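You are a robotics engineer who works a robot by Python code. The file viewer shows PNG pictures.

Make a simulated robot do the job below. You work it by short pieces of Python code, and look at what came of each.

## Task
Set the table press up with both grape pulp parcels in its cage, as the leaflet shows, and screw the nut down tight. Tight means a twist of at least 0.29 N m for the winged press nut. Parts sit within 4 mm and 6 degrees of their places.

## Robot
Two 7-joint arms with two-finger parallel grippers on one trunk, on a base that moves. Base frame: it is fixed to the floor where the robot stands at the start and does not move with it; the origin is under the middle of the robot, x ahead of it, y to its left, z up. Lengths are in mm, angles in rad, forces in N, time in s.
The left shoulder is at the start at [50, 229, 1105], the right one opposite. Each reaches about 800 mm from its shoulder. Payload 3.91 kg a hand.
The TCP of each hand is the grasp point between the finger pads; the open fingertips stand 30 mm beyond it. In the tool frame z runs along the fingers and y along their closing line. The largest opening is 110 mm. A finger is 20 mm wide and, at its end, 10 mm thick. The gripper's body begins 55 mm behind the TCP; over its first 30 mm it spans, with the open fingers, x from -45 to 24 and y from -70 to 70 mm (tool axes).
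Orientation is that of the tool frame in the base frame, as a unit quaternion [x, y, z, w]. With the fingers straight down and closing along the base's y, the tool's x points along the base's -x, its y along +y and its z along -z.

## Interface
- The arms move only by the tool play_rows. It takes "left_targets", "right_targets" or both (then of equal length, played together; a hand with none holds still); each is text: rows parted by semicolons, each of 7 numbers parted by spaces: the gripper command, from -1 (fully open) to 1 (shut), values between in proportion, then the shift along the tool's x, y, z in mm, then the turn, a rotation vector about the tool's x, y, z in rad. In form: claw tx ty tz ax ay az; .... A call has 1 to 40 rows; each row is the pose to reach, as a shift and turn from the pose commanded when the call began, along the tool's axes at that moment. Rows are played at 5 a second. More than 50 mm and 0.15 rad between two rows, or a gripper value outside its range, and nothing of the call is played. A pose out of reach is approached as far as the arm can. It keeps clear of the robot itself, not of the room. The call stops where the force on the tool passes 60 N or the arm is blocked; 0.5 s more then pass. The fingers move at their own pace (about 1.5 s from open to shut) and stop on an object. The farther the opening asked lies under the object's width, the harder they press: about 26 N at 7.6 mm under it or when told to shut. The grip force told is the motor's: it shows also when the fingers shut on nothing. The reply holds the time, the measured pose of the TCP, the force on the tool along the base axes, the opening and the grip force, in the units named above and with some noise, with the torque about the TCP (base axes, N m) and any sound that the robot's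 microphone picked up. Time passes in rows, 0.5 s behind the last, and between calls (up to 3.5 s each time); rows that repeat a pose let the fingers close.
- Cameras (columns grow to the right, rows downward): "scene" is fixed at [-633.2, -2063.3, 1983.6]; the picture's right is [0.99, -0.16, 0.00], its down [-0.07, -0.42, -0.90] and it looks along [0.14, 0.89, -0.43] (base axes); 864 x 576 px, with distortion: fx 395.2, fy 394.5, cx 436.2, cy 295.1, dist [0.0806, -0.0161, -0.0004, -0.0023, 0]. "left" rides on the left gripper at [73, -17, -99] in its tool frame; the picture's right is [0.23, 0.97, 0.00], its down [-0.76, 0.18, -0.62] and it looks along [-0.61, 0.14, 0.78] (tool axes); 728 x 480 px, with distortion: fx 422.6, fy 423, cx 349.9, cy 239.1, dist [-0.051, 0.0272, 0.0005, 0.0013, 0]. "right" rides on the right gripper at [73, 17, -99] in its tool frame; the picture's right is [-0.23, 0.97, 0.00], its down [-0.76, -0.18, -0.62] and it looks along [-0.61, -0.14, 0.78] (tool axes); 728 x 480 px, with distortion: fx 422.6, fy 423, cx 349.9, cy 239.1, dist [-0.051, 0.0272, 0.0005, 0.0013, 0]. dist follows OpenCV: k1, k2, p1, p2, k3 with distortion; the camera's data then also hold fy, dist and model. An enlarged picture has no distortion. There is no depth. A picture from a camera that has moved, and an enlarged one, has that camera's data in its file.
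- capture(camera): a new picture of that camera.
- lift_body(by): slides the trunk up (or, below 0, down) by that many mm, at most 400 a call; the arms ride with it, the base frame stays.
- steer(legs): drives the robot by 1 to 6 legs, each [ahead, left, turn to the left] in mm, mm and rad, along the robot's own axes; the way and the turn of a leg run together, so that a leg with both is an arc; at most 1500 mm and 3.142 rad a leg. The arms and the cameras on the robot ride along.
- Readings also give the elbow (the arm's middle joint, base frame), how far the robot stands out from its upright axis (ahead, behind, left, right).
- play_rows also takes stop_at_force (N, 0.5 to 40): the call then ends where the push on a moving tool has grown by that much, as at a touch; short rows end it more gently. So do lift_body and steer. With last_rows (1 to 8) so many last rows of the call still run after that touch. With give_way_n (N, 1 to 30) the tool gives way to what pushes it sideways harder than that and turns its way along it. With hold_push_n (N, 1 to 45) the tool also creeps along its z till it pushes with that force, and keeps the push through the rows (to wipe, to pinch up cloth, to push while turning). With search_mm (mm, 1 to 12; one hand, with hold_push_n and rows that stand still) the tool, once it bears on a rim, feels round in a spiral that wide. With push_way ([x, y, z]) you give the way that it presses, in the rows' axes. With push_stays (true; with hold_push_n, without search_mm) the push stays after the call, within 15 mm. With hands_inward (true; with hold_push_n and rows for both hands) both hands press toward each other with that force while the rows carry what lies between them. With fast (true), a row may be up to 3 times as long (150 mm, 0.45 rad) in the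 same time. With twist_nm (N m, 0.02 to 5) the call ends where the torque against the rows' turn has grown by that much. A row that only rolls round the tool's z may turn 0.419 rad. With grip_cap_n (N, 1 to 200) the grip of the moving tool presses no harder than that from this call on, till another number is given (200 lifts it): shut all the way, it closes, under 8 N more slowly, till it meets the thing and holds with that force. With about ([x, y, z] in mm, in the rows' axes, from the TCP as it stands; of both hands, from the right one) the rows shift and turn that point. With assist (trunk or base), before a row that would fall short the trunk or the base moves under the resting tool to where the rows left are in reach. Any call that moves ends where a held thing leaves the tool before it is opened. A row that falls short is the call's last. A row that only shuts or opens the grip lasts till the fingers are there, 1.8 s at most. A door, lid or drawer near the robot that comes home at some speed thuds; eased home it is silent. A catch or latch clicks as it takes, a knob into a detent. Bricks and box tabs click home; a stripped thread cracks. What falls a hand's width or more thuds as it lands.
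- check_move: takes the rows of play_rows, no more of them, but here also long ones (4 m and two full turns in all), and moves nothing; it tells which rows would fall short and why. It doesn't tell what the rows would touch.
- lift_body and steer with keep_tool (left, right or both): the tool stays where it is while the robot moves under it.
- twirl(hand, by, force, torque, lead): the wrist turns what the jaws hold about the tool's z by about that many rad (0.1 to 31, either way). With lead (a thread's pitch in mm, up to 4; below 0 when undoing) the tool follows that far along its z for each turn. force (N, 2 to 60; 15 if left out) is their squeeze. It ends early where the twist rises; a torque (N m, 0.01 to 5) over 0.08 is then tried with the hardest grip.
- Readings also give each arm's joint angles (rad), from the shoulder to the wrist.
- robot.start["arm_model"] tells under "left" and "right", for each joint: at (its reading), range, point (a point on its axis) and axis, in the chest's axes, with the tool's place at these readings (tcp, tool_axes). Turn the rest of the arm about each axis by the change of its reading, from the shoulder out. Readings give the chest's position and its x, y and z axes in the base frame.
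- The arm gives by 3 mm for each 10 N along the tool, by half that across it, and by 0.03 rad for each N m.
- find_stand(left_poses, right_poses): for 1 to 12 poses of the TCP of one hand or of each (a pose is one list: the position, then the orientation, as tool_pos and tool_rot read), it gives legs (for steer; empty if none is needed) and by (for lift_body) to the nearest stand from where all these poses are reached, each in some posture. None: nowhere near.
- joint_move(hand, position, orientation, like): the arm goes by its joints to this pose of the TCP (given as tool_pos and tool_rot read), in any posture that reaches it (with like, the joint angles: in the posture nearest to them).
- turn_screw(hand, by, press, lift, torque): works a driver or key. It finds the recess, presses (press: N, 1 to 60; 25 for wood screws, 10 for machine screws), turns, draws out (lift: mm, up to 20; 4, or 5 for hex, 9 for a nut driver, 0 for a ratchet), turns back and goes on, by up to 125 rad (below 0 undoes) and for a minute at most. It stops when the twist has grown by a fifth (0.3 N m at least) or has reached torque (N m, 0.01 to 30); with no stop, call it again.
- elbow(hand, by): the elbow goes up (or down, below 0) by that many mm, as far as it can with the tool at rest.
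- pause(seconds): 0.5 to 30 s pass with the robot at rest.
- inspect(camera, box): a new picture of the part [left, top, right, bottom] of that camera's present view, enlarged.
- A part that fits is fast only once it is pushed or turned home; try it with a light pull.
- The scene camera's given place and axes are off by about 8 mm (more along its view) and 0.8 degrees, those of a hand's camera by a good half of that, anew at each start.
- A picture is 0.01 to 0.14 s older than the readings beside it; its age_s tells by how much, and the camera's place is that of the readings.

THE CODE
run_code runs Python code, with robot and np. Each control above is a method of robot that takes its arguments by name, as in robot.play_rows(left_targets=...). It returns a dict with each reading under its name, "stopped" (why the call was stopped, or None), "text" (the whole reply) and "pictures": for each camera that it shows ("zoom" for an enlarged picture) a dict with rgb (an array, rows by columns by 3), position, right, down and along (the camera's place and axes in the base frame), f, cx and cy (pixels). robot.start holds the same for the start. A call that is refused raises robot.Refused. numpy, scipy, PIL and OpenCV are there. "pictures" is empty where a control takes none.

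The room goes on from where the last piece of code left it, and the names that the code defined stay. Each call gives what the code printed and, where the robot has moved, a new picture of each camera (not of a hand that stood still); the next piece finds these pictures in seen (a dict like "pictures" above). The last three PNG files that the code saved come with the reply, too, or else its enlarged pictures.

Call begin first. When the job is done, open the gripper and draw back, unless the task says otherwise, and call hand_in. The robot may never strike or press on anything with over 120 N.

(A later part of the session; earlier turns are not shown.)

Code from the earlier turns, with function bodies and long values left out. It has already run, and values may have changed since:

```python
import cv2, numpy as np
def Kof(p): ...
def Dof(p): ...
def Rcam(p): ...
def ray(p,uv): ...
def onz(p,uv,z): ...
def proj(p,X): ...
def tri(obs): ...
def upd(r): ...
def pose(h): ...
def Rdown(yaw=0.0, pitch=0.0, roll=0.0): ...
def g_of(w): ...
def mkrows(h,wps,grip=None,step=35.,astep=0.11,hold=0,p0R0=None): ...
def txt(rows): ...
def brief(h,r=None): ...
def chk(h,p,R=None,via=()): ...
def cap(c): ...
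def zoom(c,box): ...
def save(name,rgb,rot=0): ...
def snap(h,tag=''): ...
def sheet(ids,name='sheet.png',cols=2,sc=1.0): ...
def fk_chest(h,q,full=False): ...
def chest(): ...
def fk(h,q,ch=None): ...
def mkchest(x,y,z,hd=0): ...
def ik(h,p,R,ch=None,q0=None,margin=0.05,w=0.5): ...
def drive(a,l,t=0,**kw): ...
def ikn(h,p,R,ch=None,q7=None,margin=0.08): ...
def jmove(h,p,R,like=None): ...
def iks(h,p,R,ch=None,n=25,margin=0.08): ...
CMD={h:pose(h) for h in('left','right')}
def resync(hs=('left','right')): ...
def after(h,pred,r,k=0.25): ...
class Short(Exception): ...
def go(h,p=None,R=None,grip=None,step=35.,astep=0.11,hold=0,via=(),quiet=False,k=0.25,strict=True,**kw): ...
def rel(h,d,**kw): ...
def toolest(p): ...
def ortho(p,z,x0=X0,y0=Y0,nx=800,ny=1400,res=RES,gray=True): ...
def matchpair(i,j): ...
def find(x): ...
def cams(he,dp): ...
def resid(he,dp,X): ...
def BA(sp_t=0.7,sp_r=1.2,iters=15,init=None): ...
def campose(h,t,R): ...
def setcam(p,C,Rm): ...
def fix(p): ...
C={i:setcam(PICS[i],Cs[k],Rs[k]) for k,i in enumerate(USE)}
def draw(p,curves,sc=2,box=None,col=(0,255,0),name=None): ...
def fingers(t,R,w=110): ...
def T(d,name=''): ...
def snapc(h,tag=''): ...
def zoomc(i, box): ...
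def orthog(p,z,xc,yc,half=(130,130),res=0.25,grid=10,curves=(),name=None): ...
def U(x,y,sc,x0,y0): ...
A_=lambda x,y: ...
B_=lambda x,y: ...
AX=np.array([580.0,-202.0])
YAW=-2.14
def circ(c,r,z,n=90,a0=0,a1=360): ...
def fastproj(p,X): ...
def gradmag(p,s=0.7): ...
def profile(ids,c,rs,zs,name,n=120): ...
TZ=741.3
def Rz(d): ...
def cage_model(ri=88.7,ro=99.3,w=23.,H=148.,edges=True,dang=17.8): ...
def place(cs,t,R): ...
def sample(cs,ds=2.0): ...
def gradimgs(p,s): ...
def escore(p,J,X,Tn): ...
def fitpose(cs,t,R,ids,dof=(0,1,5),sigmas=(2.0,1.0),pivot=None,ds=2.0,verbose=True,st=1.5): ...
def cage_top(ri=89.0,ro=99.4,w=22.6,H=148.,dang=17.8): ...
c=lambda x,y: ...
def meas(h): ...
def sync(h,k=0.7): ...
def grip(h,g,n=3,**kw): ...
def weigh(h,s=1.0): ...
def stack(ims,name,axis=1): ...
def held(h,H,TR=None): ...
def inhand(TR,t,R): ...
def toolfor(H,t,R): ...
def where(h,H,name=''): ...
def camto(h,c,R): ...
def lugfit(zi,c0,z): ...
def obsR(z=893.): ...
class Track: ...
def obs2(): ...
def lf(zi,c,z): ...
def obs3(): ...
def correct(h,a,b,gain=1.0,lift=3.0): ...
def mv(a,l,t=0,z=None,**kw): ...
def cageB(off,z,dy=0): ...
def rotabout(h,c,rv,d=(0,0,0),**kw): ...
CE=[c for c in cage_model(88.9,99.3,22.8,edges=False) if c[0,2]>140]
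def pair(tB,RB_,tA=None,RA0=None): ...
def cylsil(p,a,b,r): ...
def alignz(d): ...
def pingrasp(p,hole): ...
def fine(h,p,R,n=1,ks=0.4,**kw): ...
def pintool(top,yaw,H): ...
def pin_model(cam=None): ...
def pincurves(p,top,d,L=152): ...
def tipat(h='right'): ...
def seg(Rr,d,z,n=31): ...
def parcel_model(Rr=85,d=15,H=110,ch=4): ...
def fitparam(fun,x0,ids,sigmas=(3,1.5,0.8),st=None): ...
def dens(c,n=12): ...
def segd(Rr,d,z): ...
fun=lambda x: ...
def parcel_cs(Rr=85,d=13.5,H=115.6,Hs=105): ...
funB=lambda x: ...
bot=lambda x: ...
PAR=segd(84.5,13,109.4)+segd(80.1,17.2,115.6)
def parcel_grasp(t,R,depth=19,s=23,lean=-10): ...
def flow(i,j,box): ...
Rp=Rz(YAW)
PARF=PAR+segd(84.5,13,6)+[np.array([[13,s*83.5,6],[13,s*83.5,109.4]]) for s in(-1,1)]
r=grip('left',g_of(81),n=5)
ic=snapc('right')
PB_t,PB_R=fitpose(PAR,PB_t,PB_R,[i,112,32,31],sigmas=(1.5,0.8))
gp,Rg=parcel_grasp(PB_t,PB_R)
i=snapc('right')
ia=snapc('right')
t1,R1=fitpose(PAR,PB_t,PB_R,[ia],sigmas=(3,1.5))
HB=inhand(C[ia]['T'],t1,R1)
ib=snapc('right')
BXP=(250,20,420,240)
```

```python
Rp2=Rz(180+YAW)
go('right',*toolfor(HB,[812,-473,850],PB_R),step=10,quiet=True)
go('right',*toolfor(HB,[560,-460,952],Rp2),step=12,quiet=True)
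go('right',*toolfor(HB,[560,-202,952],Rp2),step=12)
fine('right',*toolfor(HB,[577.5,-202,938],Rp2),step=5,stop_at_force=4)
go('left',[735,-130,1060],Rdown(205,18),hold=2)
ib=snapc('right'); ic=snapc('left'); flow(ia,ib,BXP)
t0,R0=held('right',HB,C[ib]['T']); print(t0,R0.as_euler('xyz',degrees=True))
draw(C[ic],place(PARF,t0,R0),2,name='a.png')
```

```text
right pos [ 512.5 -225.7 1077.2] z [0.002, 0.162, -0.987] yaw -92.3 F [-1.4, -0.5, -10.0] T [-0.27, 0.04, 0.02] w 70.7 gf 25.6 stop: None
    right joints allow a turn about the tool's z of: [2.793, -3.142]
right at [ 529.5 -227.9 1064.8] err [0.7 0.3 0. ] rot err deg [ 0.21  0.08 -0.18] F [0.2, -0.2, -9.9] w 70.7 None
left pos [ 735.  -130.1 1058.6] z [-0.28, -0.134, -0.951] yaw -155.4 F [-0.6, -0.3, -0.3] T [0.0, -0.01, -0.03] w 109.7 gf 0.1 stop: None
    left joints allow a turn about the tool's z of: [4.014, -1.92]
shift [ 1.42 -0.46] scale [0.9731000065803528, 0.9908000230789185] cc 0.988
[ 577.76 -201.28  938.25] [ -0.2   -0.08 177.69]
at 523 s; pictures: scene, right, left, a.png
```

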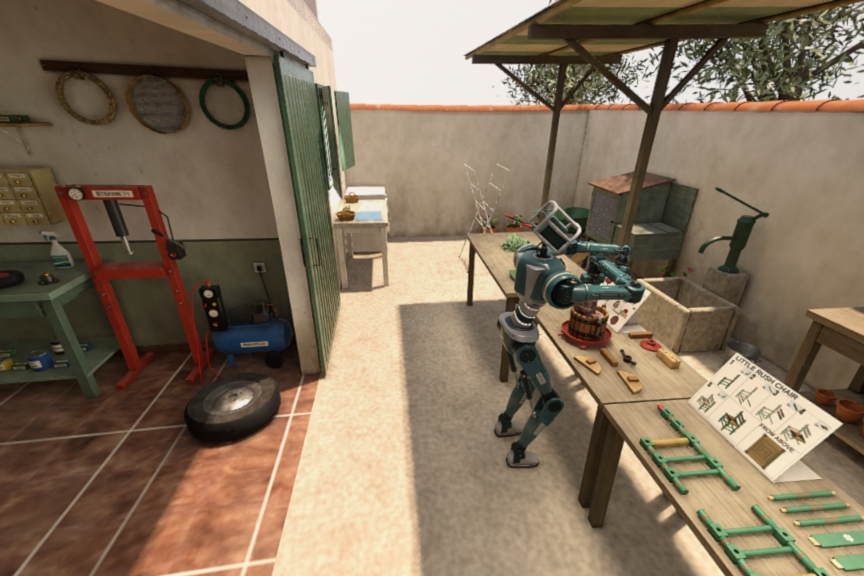

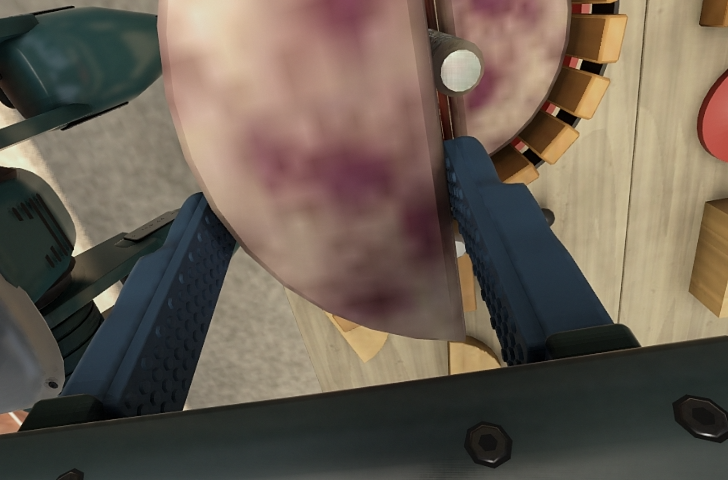

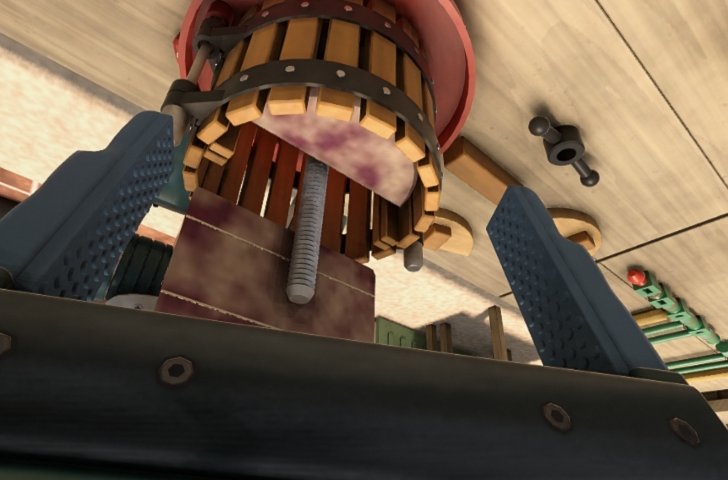

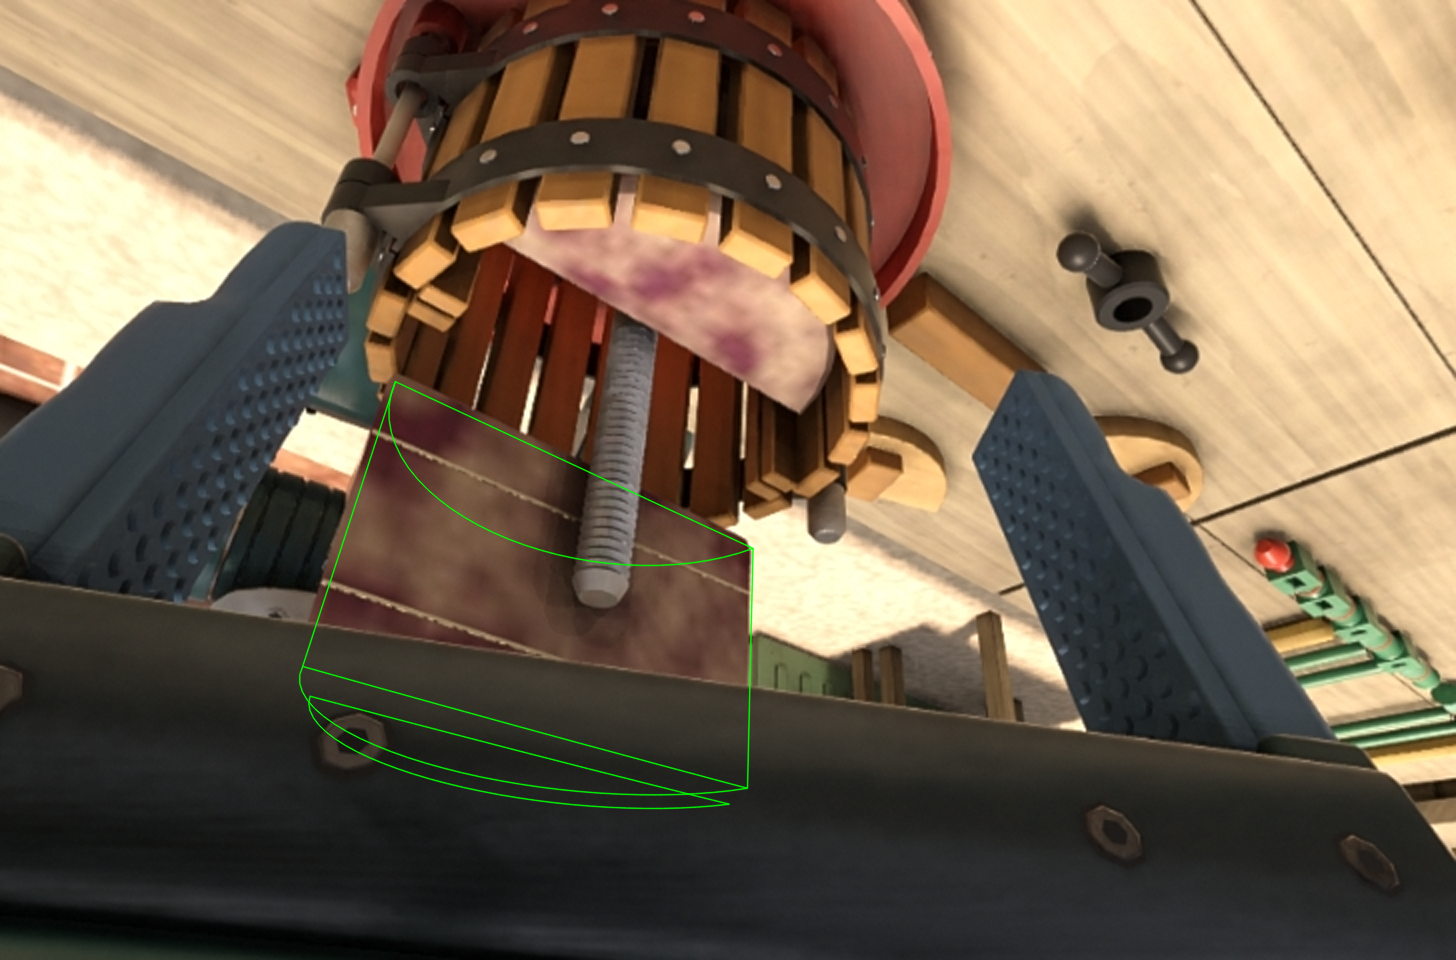

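```python
for z,st in((926,4),(890,3),(845,4),(823.5,1.5)):
    r=fine('right',*toolfor(HB,[579.8,-202.6,z],Rp2),step=st,ks=0.3,stop_at_force=4); where('right',HB)
    if r['stopped']: break
weigh('right')
```

```text
right at [ 531.4 -227.4 1052.8] err [0.2 1.4 0. ] rot err deg [ 0.18  0.05 -0.15] F [-0.2, 0.9, -9.6] w 70.7 None
 part at [ 580.  -201.   926.1] rpy [ -0.17  -0.06 177.71]
right at [ 532.  -228.  1016.4] err [ 0.9  0.8 -0.4] rot err deg [ 0.2   0.09 -0.18] F [0.0, 0.4, -10.1] w 70.7 None
 part at [ 580.5 -201.5  889.6] rpy [ -0.2   -0.1  177.68]
right at [ 530.7 -229.9  973.3] err [-0.4 -1.1  1.5] rot err deg [ 0.12 -0.15  0.25] F [0.6, 0.6, -10.8] w 70.7 None
 part at [ 579.6 -203.2  846.7] rpy [ -0.12   0.15 178.11]
right at [ 531.9 -228.5  951.4] err [0.7 0.3 1.1] rot err deg [0.15 0.05 0.14] F [0.0, 0.5, -6.9] w 70.7 None
 part at [ 580.4 -201.9  824.7] rpy [ -0.15  -0.06 178.  ]
right mean F [-0.01, 0.16, -5.9] T [-0.26, 0.2, -0.02]
at 535 s; pictures: scene, right
```

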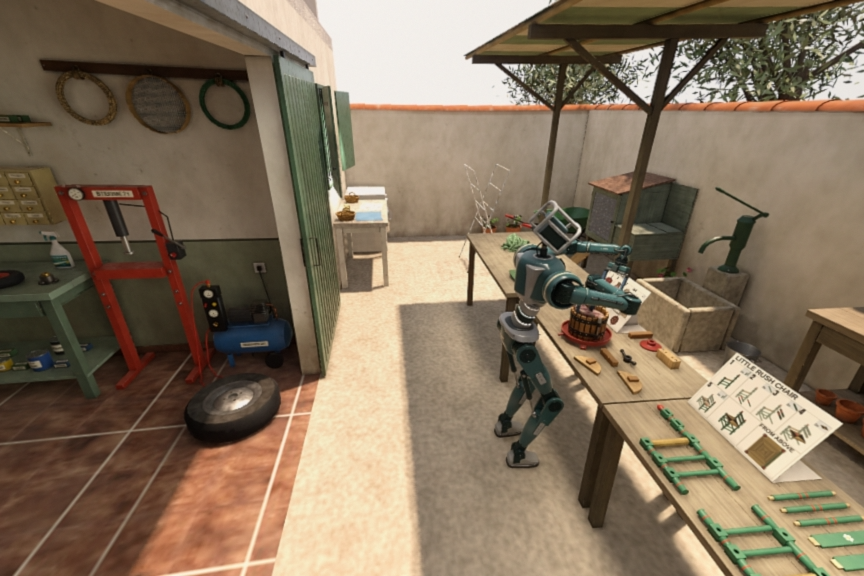

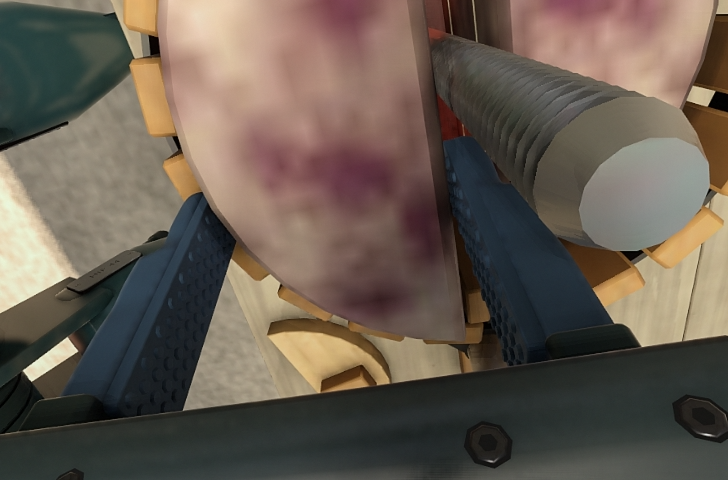

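```python
rel('right',[0,0,1.6],hold=2,quiet=True,k=0); weigh('right',0.6)
r=grip('right',g_of(81),n=5)
rel('right',[0,-6,40],step=8,stop_at_force=5)
go('right',[540,-255,1085],None,step=25,hold=2); ib=snapc('right'); ic=snapc('left')
t2,R2=fitpose(PAR,np.array([579.5,-202,776.5]),Rp2,[ib,ic],dof=(0,1,2,5),sigmas=(2,1))
t1,R1=fitpose(PAR,np.array([581.5,-202,776.5]),Rp,[ib,ic],dof=(0,1,2,5),sigmas=(2,1))
cs=place(PAR,t1,R1)+place(PAR,t2,R2)
stack([draw(C[ib],cs,2,(200,0,600,300)),draw(C[ic],cs,2,(150,50,500,330))],'a.png')
```

```text
right mean F [-0.48, 0.38, -9.81] T [-0.3, 0.05, 0.01]
right pos [ 530.  -228.6  952. ] z [0.004, 0.162, -0.987] yaw -91.9 F [0.7, 0.6, -0.3] T [0.0, -0.01, -0.01] w 80.6 gf 0.1 stop: None
    right joints allow a turn about the tool's z of: [3.142, -3.142]
right pos [ 532.  -234.5  992.5] z [0.008, 0.163, -0.987] yaw -91.9 F [0.2, -0.7, -0.6] T [0.02, -0.03, -0.02] w 80.6 gf 0.1 stop: None
    right joints allow a turn about the tool's z of: [2.967, -3.142]
right pos [ 536.6 -255.8 1084.6] z [0.004, 0.162, -0.987] yaw -91.9 F [-1.0, 0.3, -0.2] T [0.0, 0.01, 0.04] w 80.6 gf 0.0 stop: None
    right joints allow a turn about the tool's z of: [4.014, -2.967]
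fit t [ 580.  -203.6  776.7] rpy [  0.     0.   177.17] score 0.484
fit t [ 581.4 -201.1  776.9] rpy [ 0.    0.   -1.48] score 0.438
at 542 s; pictures: scene, right, a.png
```

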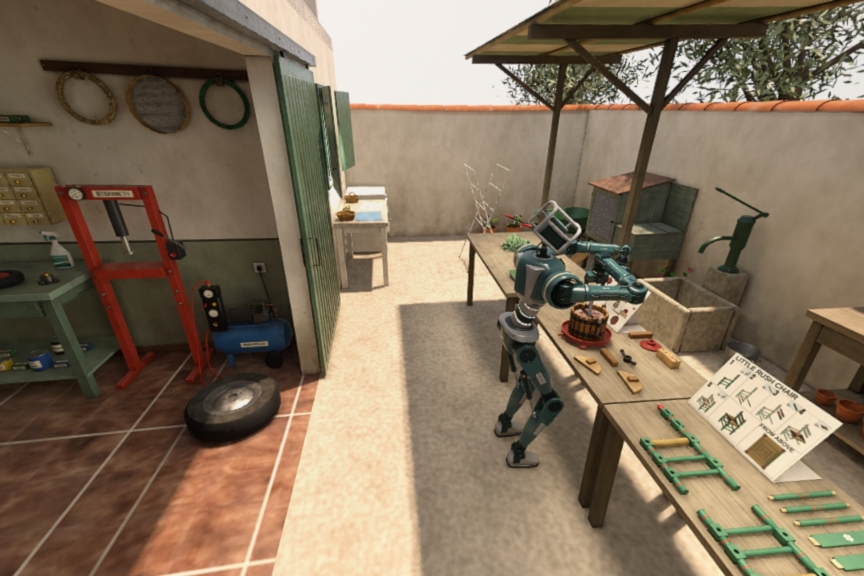

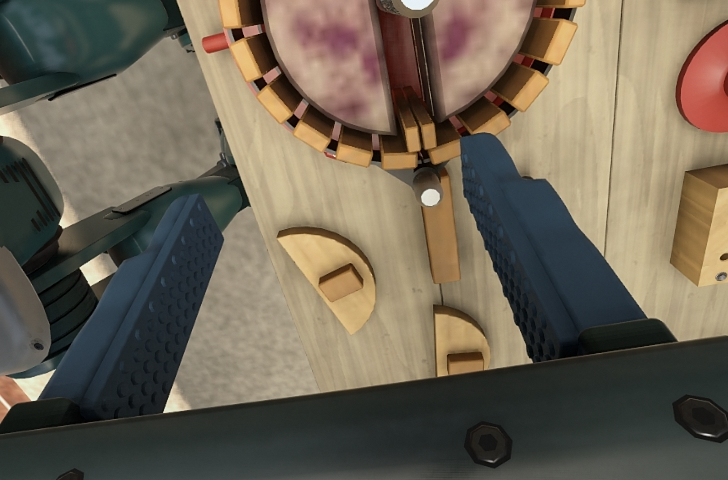

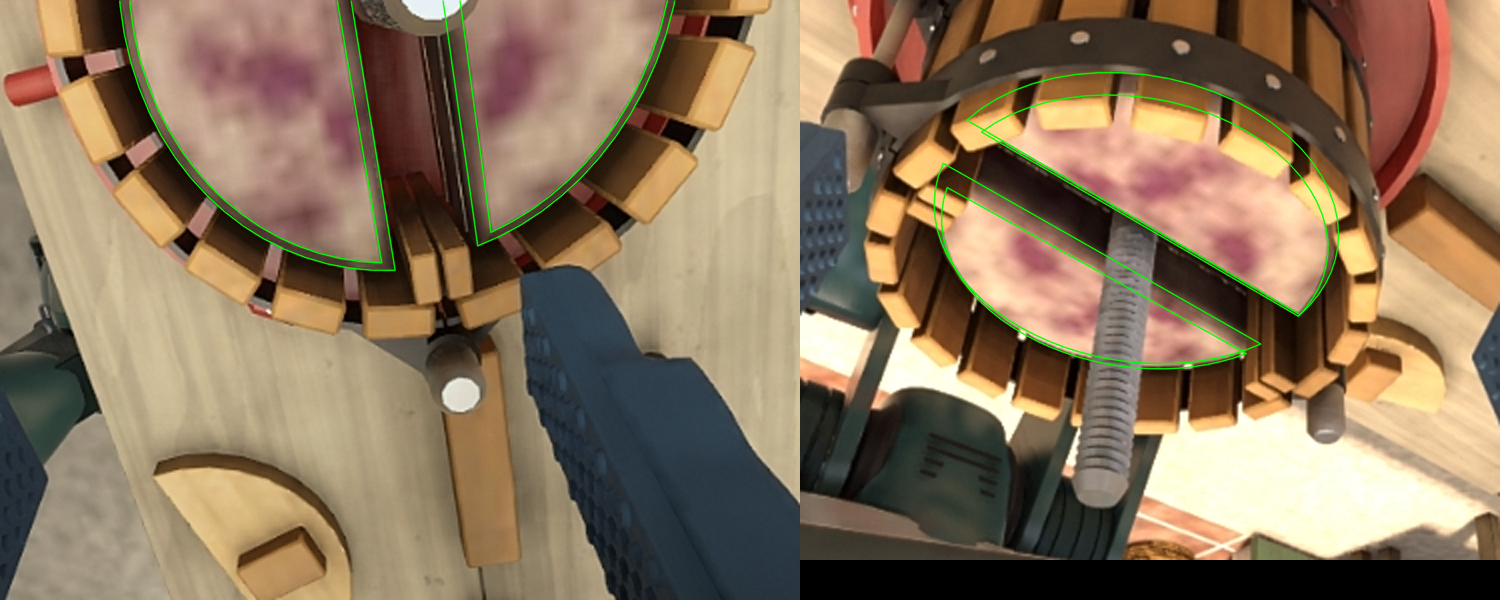

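```python
def rect(x0,x1,y0,y1,z,n=10): return [dens(np.array([[x0,y0,z],[x1,y0,z],[x1,y1,z],[x0,y1,z],[x0,y0,z]],float),n)]
go('right',[560,-420,1060],Rdown(-90,0),grip=-1,quiet=True)
ids=[]
for p,R in [([500,-500,960],Rdown(-90,-15)),([560,-560,940],Rdown(-160,-5)),([520,-600,930],Rdown(-15,-15))]:
    go('right',p,R,hold=3,quiet=True); ids.append(snapc('right'))
sheet(ids)
funP=lambda x: place(segd(x[3],x[4],x[5]),[x[0],x[1],TZ],Rz(x[2]))
x1=fitparam(funP,[417.5,-489.5,16,84.5,13,15],[34,30,7,4,ids[0],ids[1]])
x2=fitparam(funP,[541,-639,-7.5,84.5,13,15],[33,35,16,6,ids[0],ids[1],ids[2]])
```

```text
[ 416.43 -489.13   16.06   84.49   12.87   17.82] score 0.602
[ 539.76 -637.13   -7.63   84.92   13.32   17.58] score 0.595
at 554 s; pictures: scene, right, sheet.png
```

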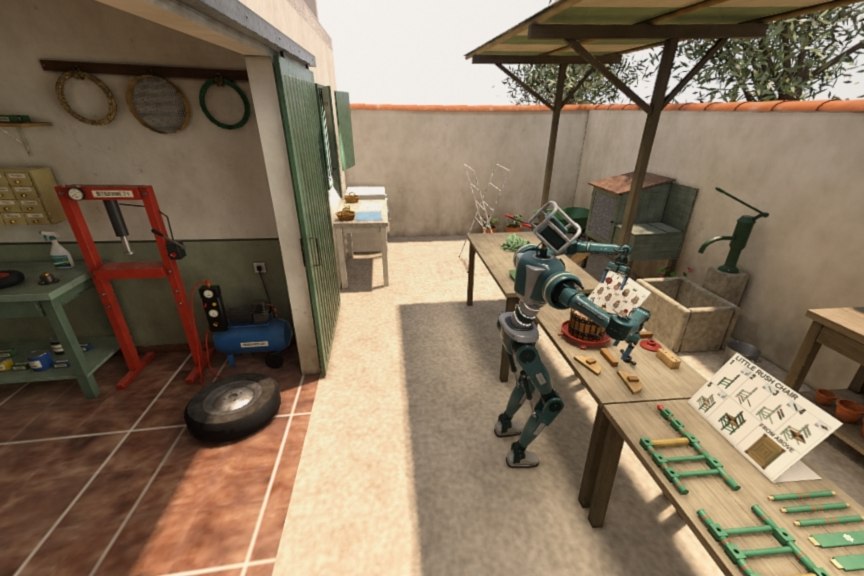

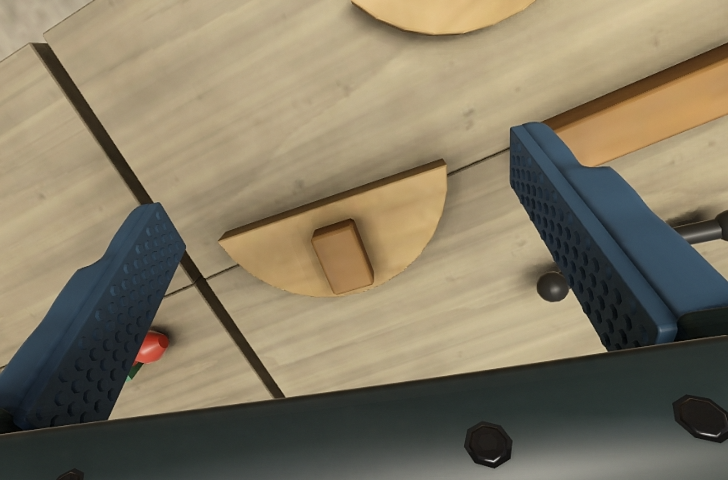

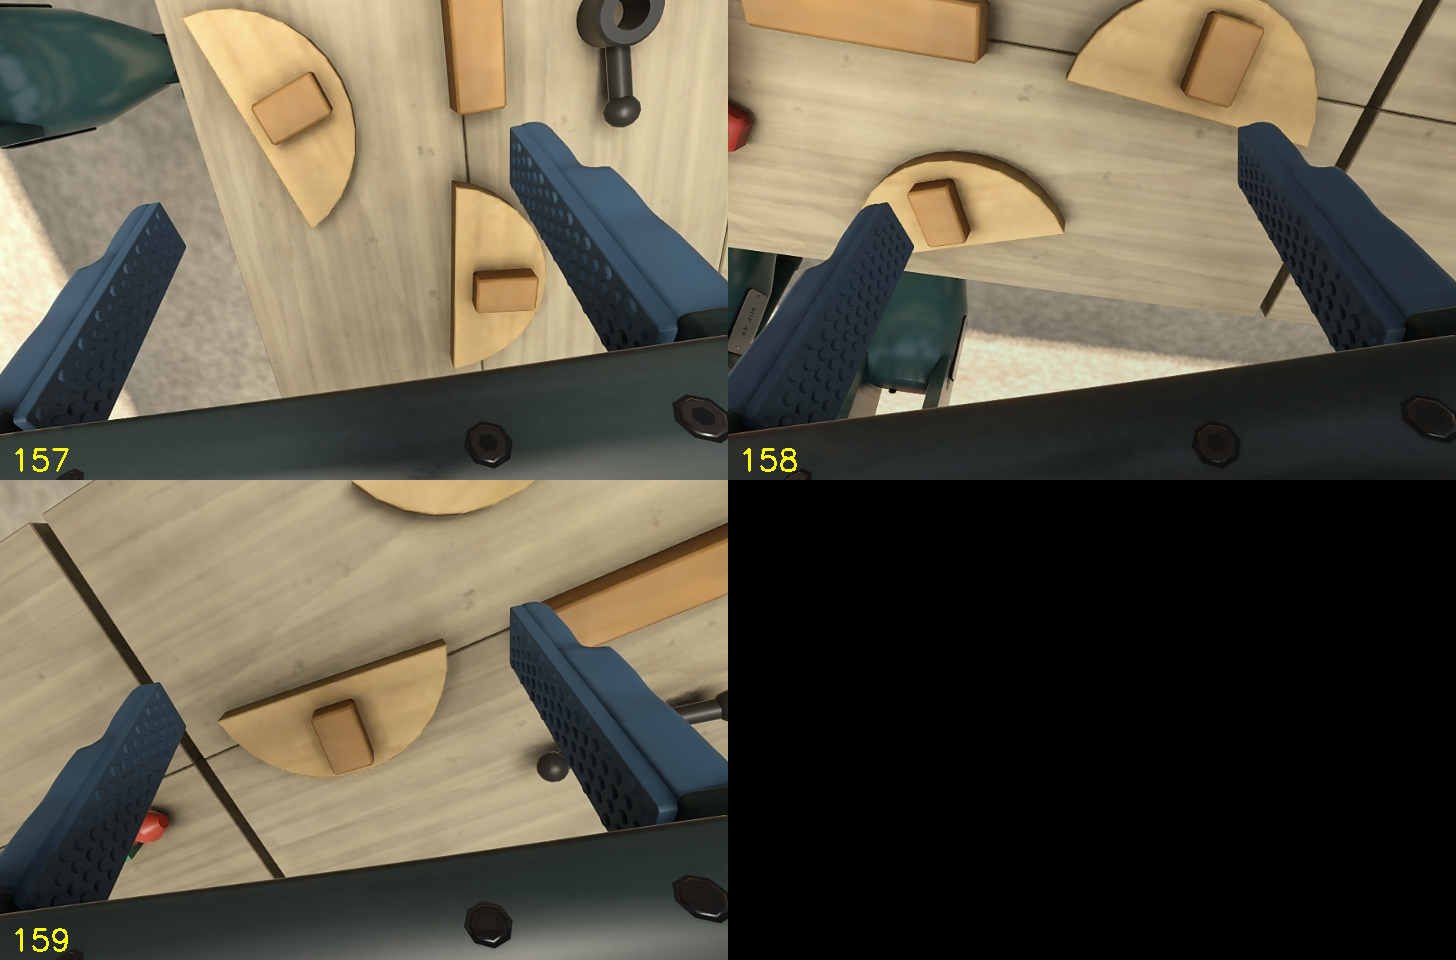

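```python
PL1=(np.array([416.5,-489.1,TZ]),Rz(16.06)); PL2=(np.array([540.0,-637.1,TZ]),Rz(-7.63))
funH=lambda x: place(rect(x[0],x[1],-x[2],x[2],x[3]),*PL1)+place(rect(x[0],x[1],-x[2],x[2],x[3]),*PL2)
xh=fitparam(funH,[28,72,14,36],[157,158,159,34,33,35],sigmas=(2,1,0.7))
funK=lambda x: place(rect(-x[3]/2,x[3]/2,-x[4]/2,x[4]/2,x[5]),[x[0],x[1],TZ],Rz(x[2]))
xk1=fitparam(funK,[588,-432,88,122,30,31],[30,20,21,7,4,18,19,29,27,34,112],sigmas=(3,1.5,0.8))
xk2=fitparam(funK,[892,-250,-2,122,30,31],[20,18,29,8,111,113],sigmas=(3,1.5,0.8))
PLATE=segd(84.6,13,17.7)+rect(xh[0],xh[1],-xh[2],xh[2],xh[3])
cs=place(PLATE,*PL1)+place(PLATE,*PL2)+funK(xk1)
stack([draw(C[157],cs,2,(170,0,560,380)),draw(C[20],cs+funK(xk2),2,(20,60,500,220))],'a.png',0)
stack([draw(C[158],cs,2,(100,0,600,260)),draw(C[18],cs+funK(xk2),2,(400,0,600,380))],'b.png',1)
```

```text
[26.27 72.23 14.29 35.89] score 0.402
[ 587.69 -438.55   87.45  130.34   30.97   29.36] score 0.569
[ 897.52 -249.82   -3.77  130.3    30.33   29.91] score 0.381
at 554 s; pictures: a.png, b.png
```

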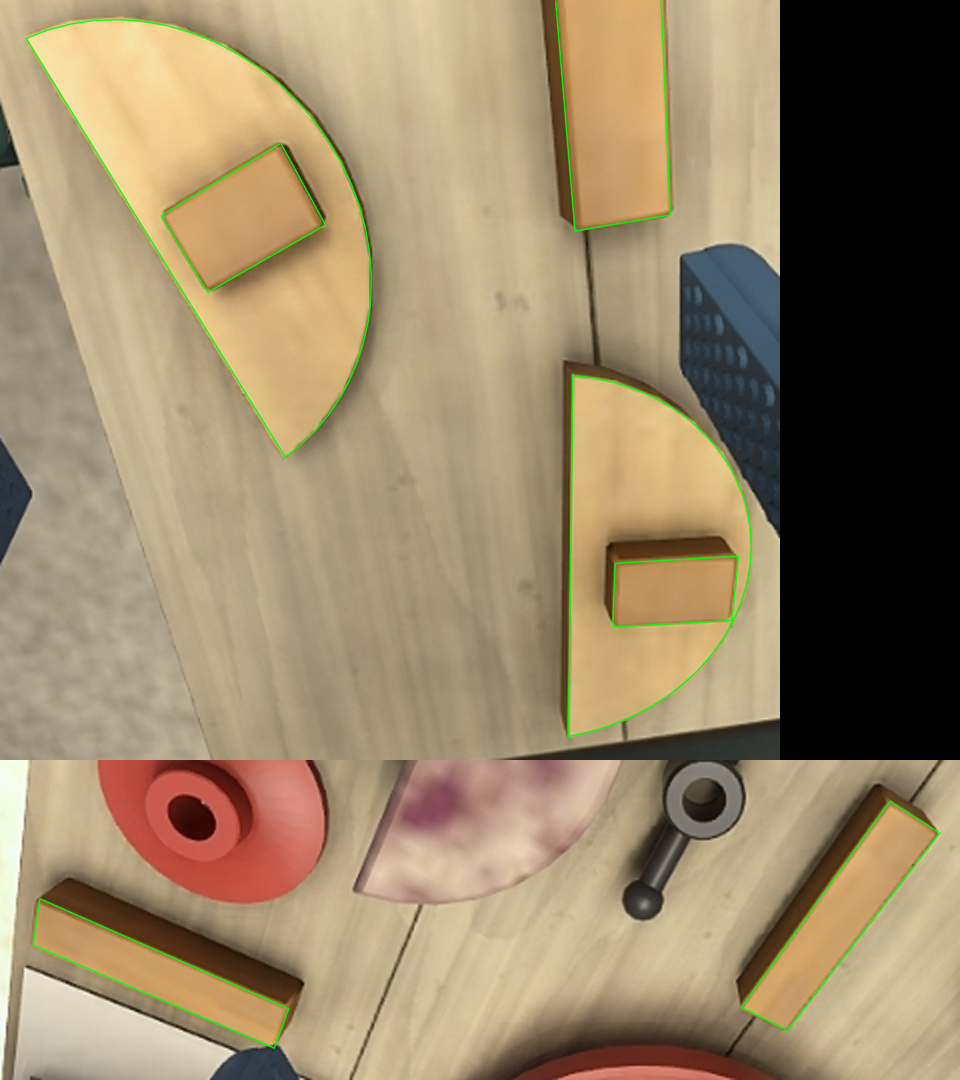

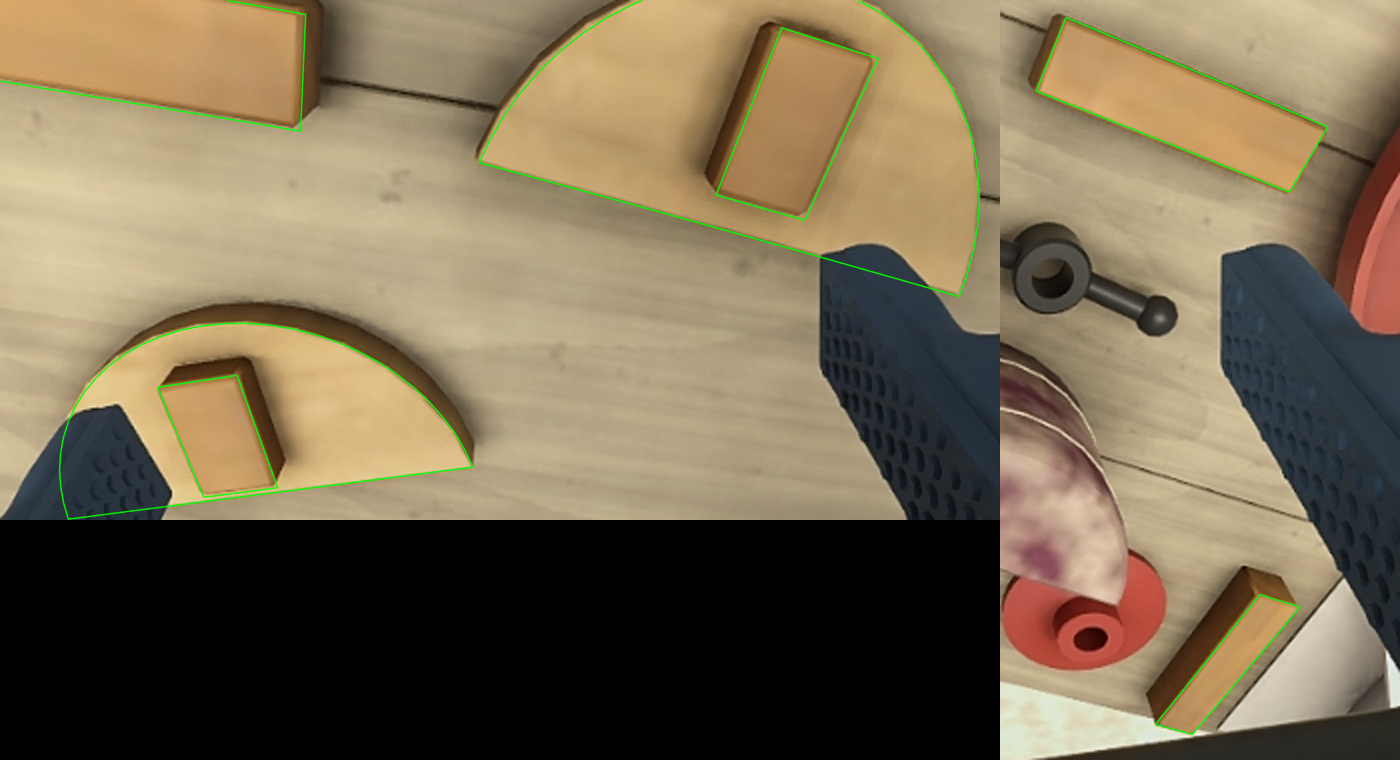

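```python
def plate_grasp(t,R):
    Rl=Rdown(180,15); tip=np.array([48,0,17.8+2.6+2.2]); return t+R.apply(tip-Rl.apply([0,0,30])),R*Rl
def pick_plate(PLx):
    gp,Rg=plate_grasp(*PLx)
    go('right',gp+[0,0,90],Rg,grip=g_of(55),hold=2,quiet=True); i=snapc('right')
    fine('right',gp+[0,0,25],Rg,step=15)
    fine('right',gp,Rg,step=4,stop_at_force=4)
    grip('right',g_of(35),n=3); grip('right',1.0,n=3)
    ia=snapc('right'); t1,R1=fitpose(PLATE,*PLx,[ia],sigmas=(3,1.5)); H=inhand(C[ia]['T'],t1,R1)
    rel('right',[0,0,30],step=8,hold=2); weigh('right'); ib=snapc('right')
    draw(C[ib],place(PLATE,*held('right',H,C[ib]['T'])),1,name='a.png')
    return H
go('right',[560,-600,950],Rdown(-100,0),quiet=True)
HQ=pick_plate(PL2)
```

```text
right at [ 597.  -644.7  816.4] err [ 1.7 -0.2 -1.5] rot err deg [-0.17 -0.06 -0.07] F [-0.1, 0.3, -0.5] w 55.4 None
right at [ 594.9 -645.7  791.9] err [-0.4 -1.2 -1. ] rot err deg [ 0.13 -0.1   0.23] F [-0.1, -0.4, 0.2] w 55.4 None
right pos [ 593.3 -645.5  791.9] z [-0.256, 0.034, -0.966] yaw 172.6 F [-0.1, 1.1, -0.6] T [-0.01, 0.02, 0.02] w 35.1 gf 0.1 stop: None
    right joints allow a turn about the tool's z of: [2.443, -3.491]
right pos [ 593.3 -645.4  792. ] z [-0.256, 0.036, -0.966] yaw 172.6 F [0.6, -0.3, -0.3] T [0.08, 0.01, -0.01] w 29.4 gf 25.8 stop: None
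    right joints allow a turn about the tool's z of: [2.443, -3.491]
fit t [ 540.  -637.6  741.3] rpy [ 0.    0.   -8.01] score 0.290
right pos [ 593.1 -643.4  821.9] z [-0.254, 0.035, -0.967] yaw 172.5 F [0.4, -0.6, -2.1] T [0.02, -0.01, 0.01] w 29.4 gf 26.2 stop: None
    right joints allow a turn about the tool's z of: [2.443, -3.491]
right mean F [-0.25, 0.04, -1.51] T [-0.03, -0.02, -0.05]
at 568 s; pictures: scene, right, a.png
```

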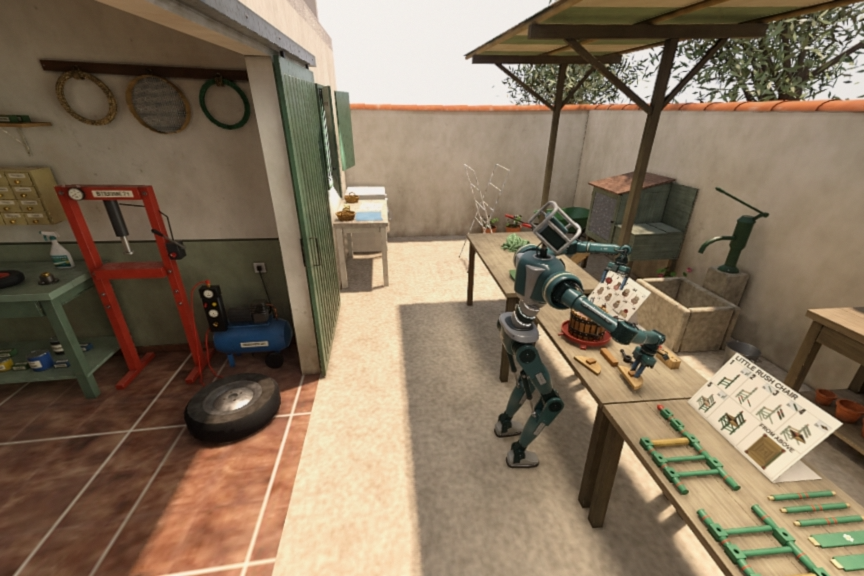

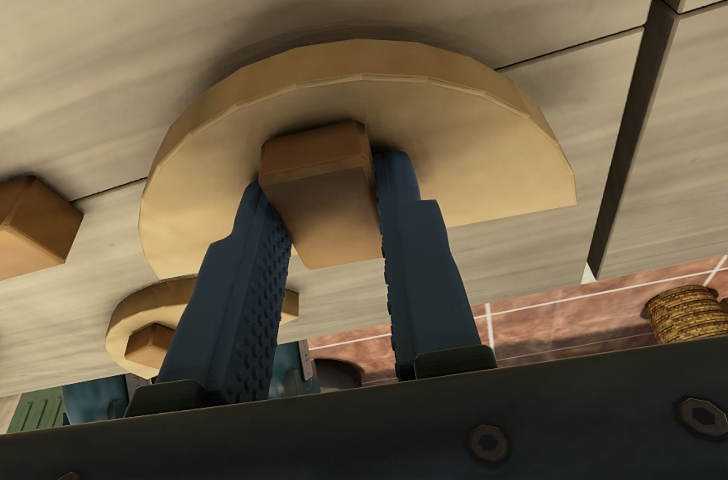

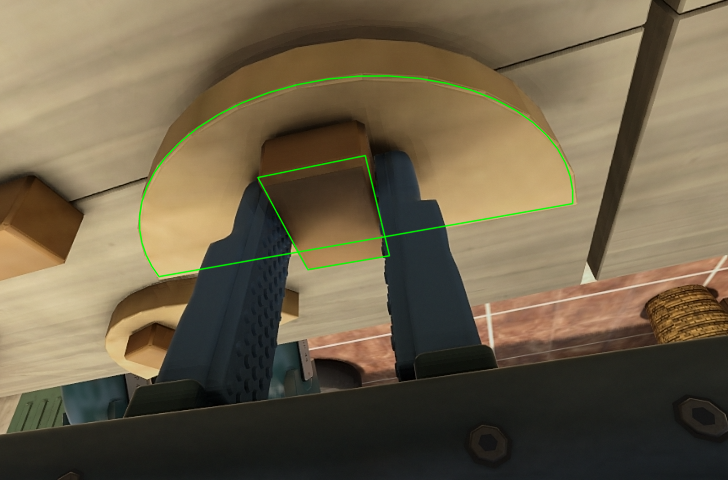

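```python
go('left',[620,20,1090],Rdown(120,0),quiet=True)
go('left',[500,-10,1070],Rdown(10,0),quiet=True)
go('left',[470,-80,1040],Rdown(-45,10),hold=2,strict=False)
go('right',*toolfor(HQ,[600,-520,950],Rp),step=25,quiet=True)
go('right',*toolfor(HQ,[600,-202,950],Rp),step=25)
fine('right',*toolfor(HQ,[582,-202,930],Rp),step=5,stop_at_force=4)
ib=snapc('right'); ic=snapc('left')
t0,R0=held('right',HQ,C[ib]['T']); print(t0,R0.as_euler('xyz',degrees=True))
CAGE=place(CE,np.r_[AX,771.],Rp)+place(CE,np.r_[AX,771.],Rp2)
stack([draw(C[ib],place(PLATE,t0,R0)+CAGE,1),draw(C[ic],place(PLATE,t0,R0),1)],'a.png')
```

```text
left pos [ 481.   -56.8 1051.6] z [0.095, -0.067, -0.993] yaw -26.6 F [-0.1, 0.2, -0.7] T [-0.02, 0.02, 0.03] w 109.7 gf 0.0 stop: None
    left hand out of reach, approached as far as the arm can: row 7 (row 7: joint 4 at its end (1 is at the shoulder); short by 10.0 mm and 0.105 rad) | left joints allow a turn about the tool's z of: [0.698, -5.236]
right pos [ 653.5 -204.1  999.9] z [-0.256, 0.011, -0.967] yaw 178.6 F [-0.2, 0.0, -0.7] T [-0.01, 0.02, -0.02] w 29.4 gf 26.2 stop: None
    right joints allow a turn about the tool's z of: [1.92, -4.014]
right at [ 638.6 -205.   980.7] err [ 1.2 -0.7  0.1] rot err deg [ 0.25 -0.03  0.14] F [0.4, 0.1, -1.9] w 29.4 None
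[ 583.24 -202.62  930.09] [ 0.25 -0.03 -2.  ]
at 584 s; pictures: scene, right, left, a.png
```

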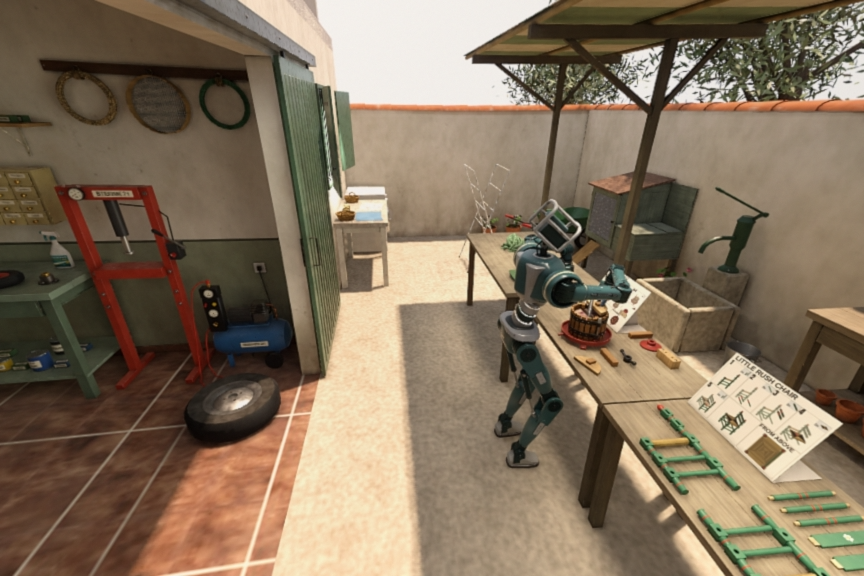

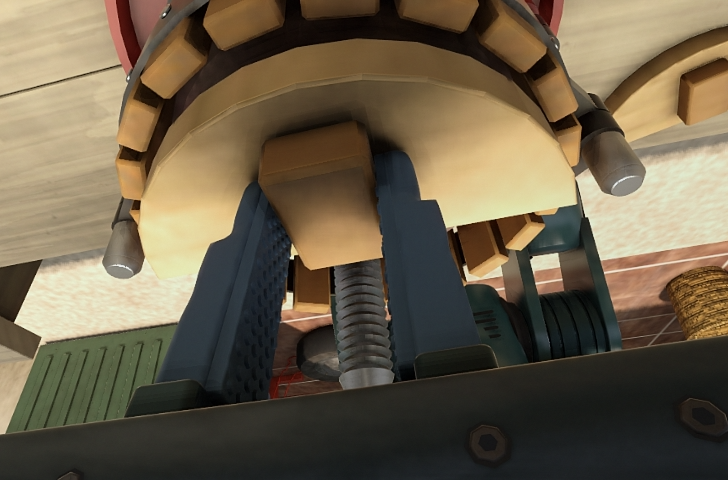

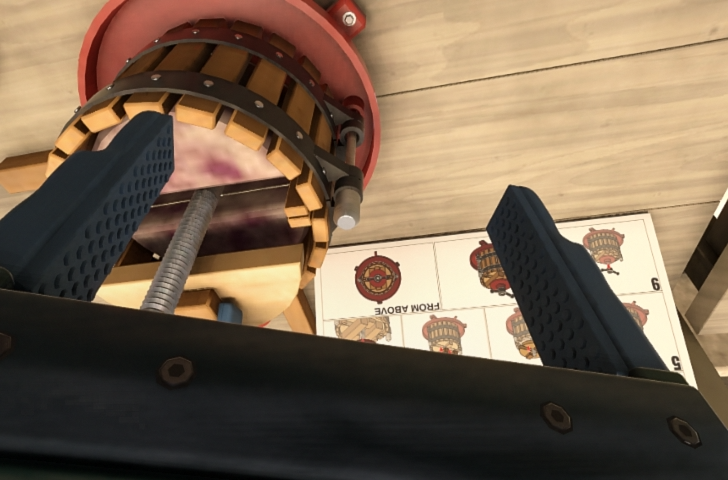

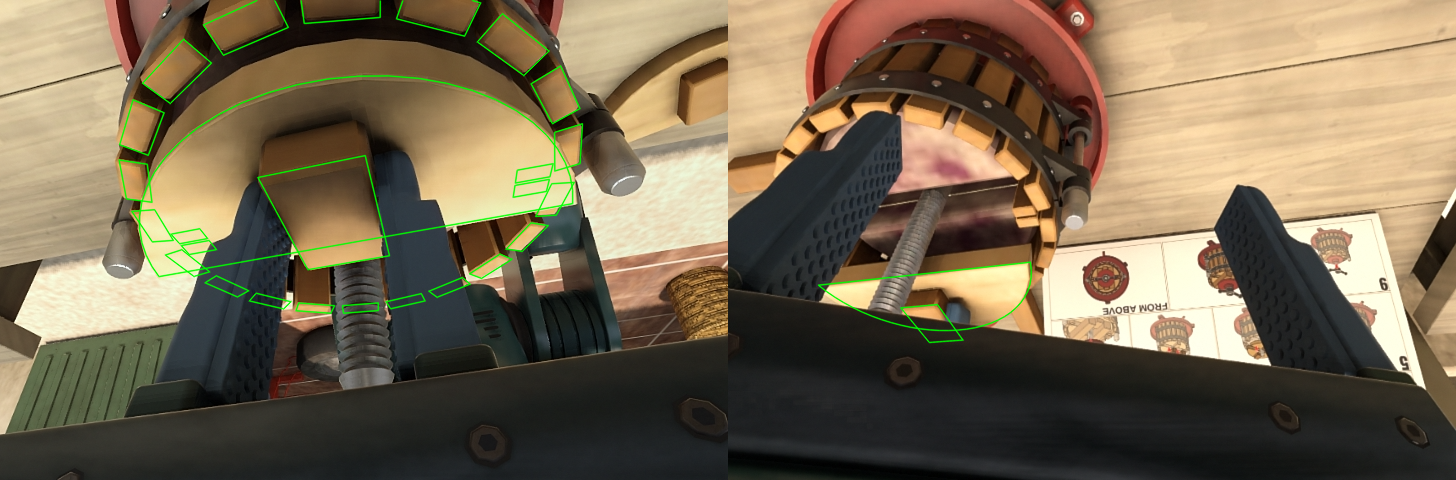

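```python
def set_down(h,H,xy,R,z0,zs,F=3.0):
    r=fine(h,*toolfor(H,[xy[0],xy[1],z0],R),step=4,ks=0.3,stop_at_force=F+1); where(h,H)
    if r['stopped']: return False
    r=fine(h,*toolfor(H,[xy[0],xy[1],zs+5],R),step=3,ks=0.3,stop_at_force=F+1); t,_=where(h,H)
    if r['stopped']: return False
    e=np.r_[xy[0]-t[0],xy[1]-t[1],0]*0.6
    r=rel(h,e+[0,0,-10],via=[(CMD[h][0]+e,None)],step=1.0,k=0,stop_at_force=F); t,_=where(h,H); weigh(h,0.6)
    return r['stopped'] is not None and abs(t[2]-zs)<3
ok=set_down('right',HQ,[580.3,-202],Rp,923,892.3); print(ok)
if ok:
    grip('right',g_of(42),n=4)
    rel('right',[8,0,40],step=8,stop_at_force=5)
    go('right',[665,-230,1070],None,step=25,hold=2); ib=snapc('right'); ic=snapc('left')
    tq1,Rq1=fitpose(PLATE,np.array([580.3,-202,892.3]),Rp,[ib,ic],dof=(0,1,2,5),sigmas=(2,1))
    stack([draw(C[ib],place(PLATE,tq1,Rq1),1),draw(C[ic],place(PLATE,tq1,Rq1),1)],'a.png')
```

```text
right at [ 634.9 -205.8  976.3] err [-0.7 -1.5  2.7] rot err deg [0.23 0.02 0.19] F [-0.9, 0.4, -1.5] w 29.4 None
 part at [ 579.5 -203.4  925.7] rpy [ 0.23  0.03 -1.95]
right at [ 635.7 -205.2  947.6] err [ 0.  -0.9 -0.3] rot err deg [-0.26 -0.02  0.13] F [-0.5, 0.1, -2.3] w 29.4 None
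 part at [ 580.3 -203.2  897. ] rpy [-0.26 -0.03 -2.01]
right pos [ 635.6 -203.8  942.8] z [-0.26, 0.007, -0.966] yaw 178.6 F [-0.1, 0.8, 0.0] T [0.07, 0.04, 0.02] w 29.4 gf 26.1 stop: stopped in row 8 (right hand): the force on the tool changed by as much as was asked; the commanded pose now lies on the row's line, as far along as the tool got
    right joints allow a turn about the tool's z of: [1.745, -4.014] | stopped in row 8 (right hand): the force on the tool changed by as much as was asked; the commanded pose now lies on the row's line, as far along as the tool got
 part at [ 580.7 -201.2  892.5] rpy [-0.08  0.14 -1.94]
right mean F [-0.26, 0.08, 0.33] T [0.06, 0.03, 0.04]
True
right pos [ 635.6 -203.8  942.9] z [-0.26, 0.007, -0.966] yaw 178.6 F [-0.8, -0.5, -0.2] T [0.01, 0.0, 0.0] w 42.5 gf 0.0 stop: None
    right joints allow a turn about the tool's z of: [1.745, -4.014]
right pos [ 642.2 -204.8  983.9] z [-0.26, 0.005, -0.966] yaw 178.7 F [-0.2, 0.3, 0.0] T [0.04, 0.02, -0.01] w 42.5 gf 0.0 stop: None
    right joints allow a turn about the tool's z of: [1.745, -4.189]
right pos [ 666.7 -230.5 1070.2] z [-0.26, 0.007, -0.966] yaw 178.6 F [-0.7, -0.3, -0.1] T [-0.01, 0.01, -0.02] w 42.5 gf 0.1 stop: None
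    right joints allow a turn about the tool's z of: [1.92, -4.014]
fit t [ 580.6 -201.8  893.1] rpy [ 0.    0.   -1.25] score 0.700
at 595 s; pictures: scene, right, a.png
```

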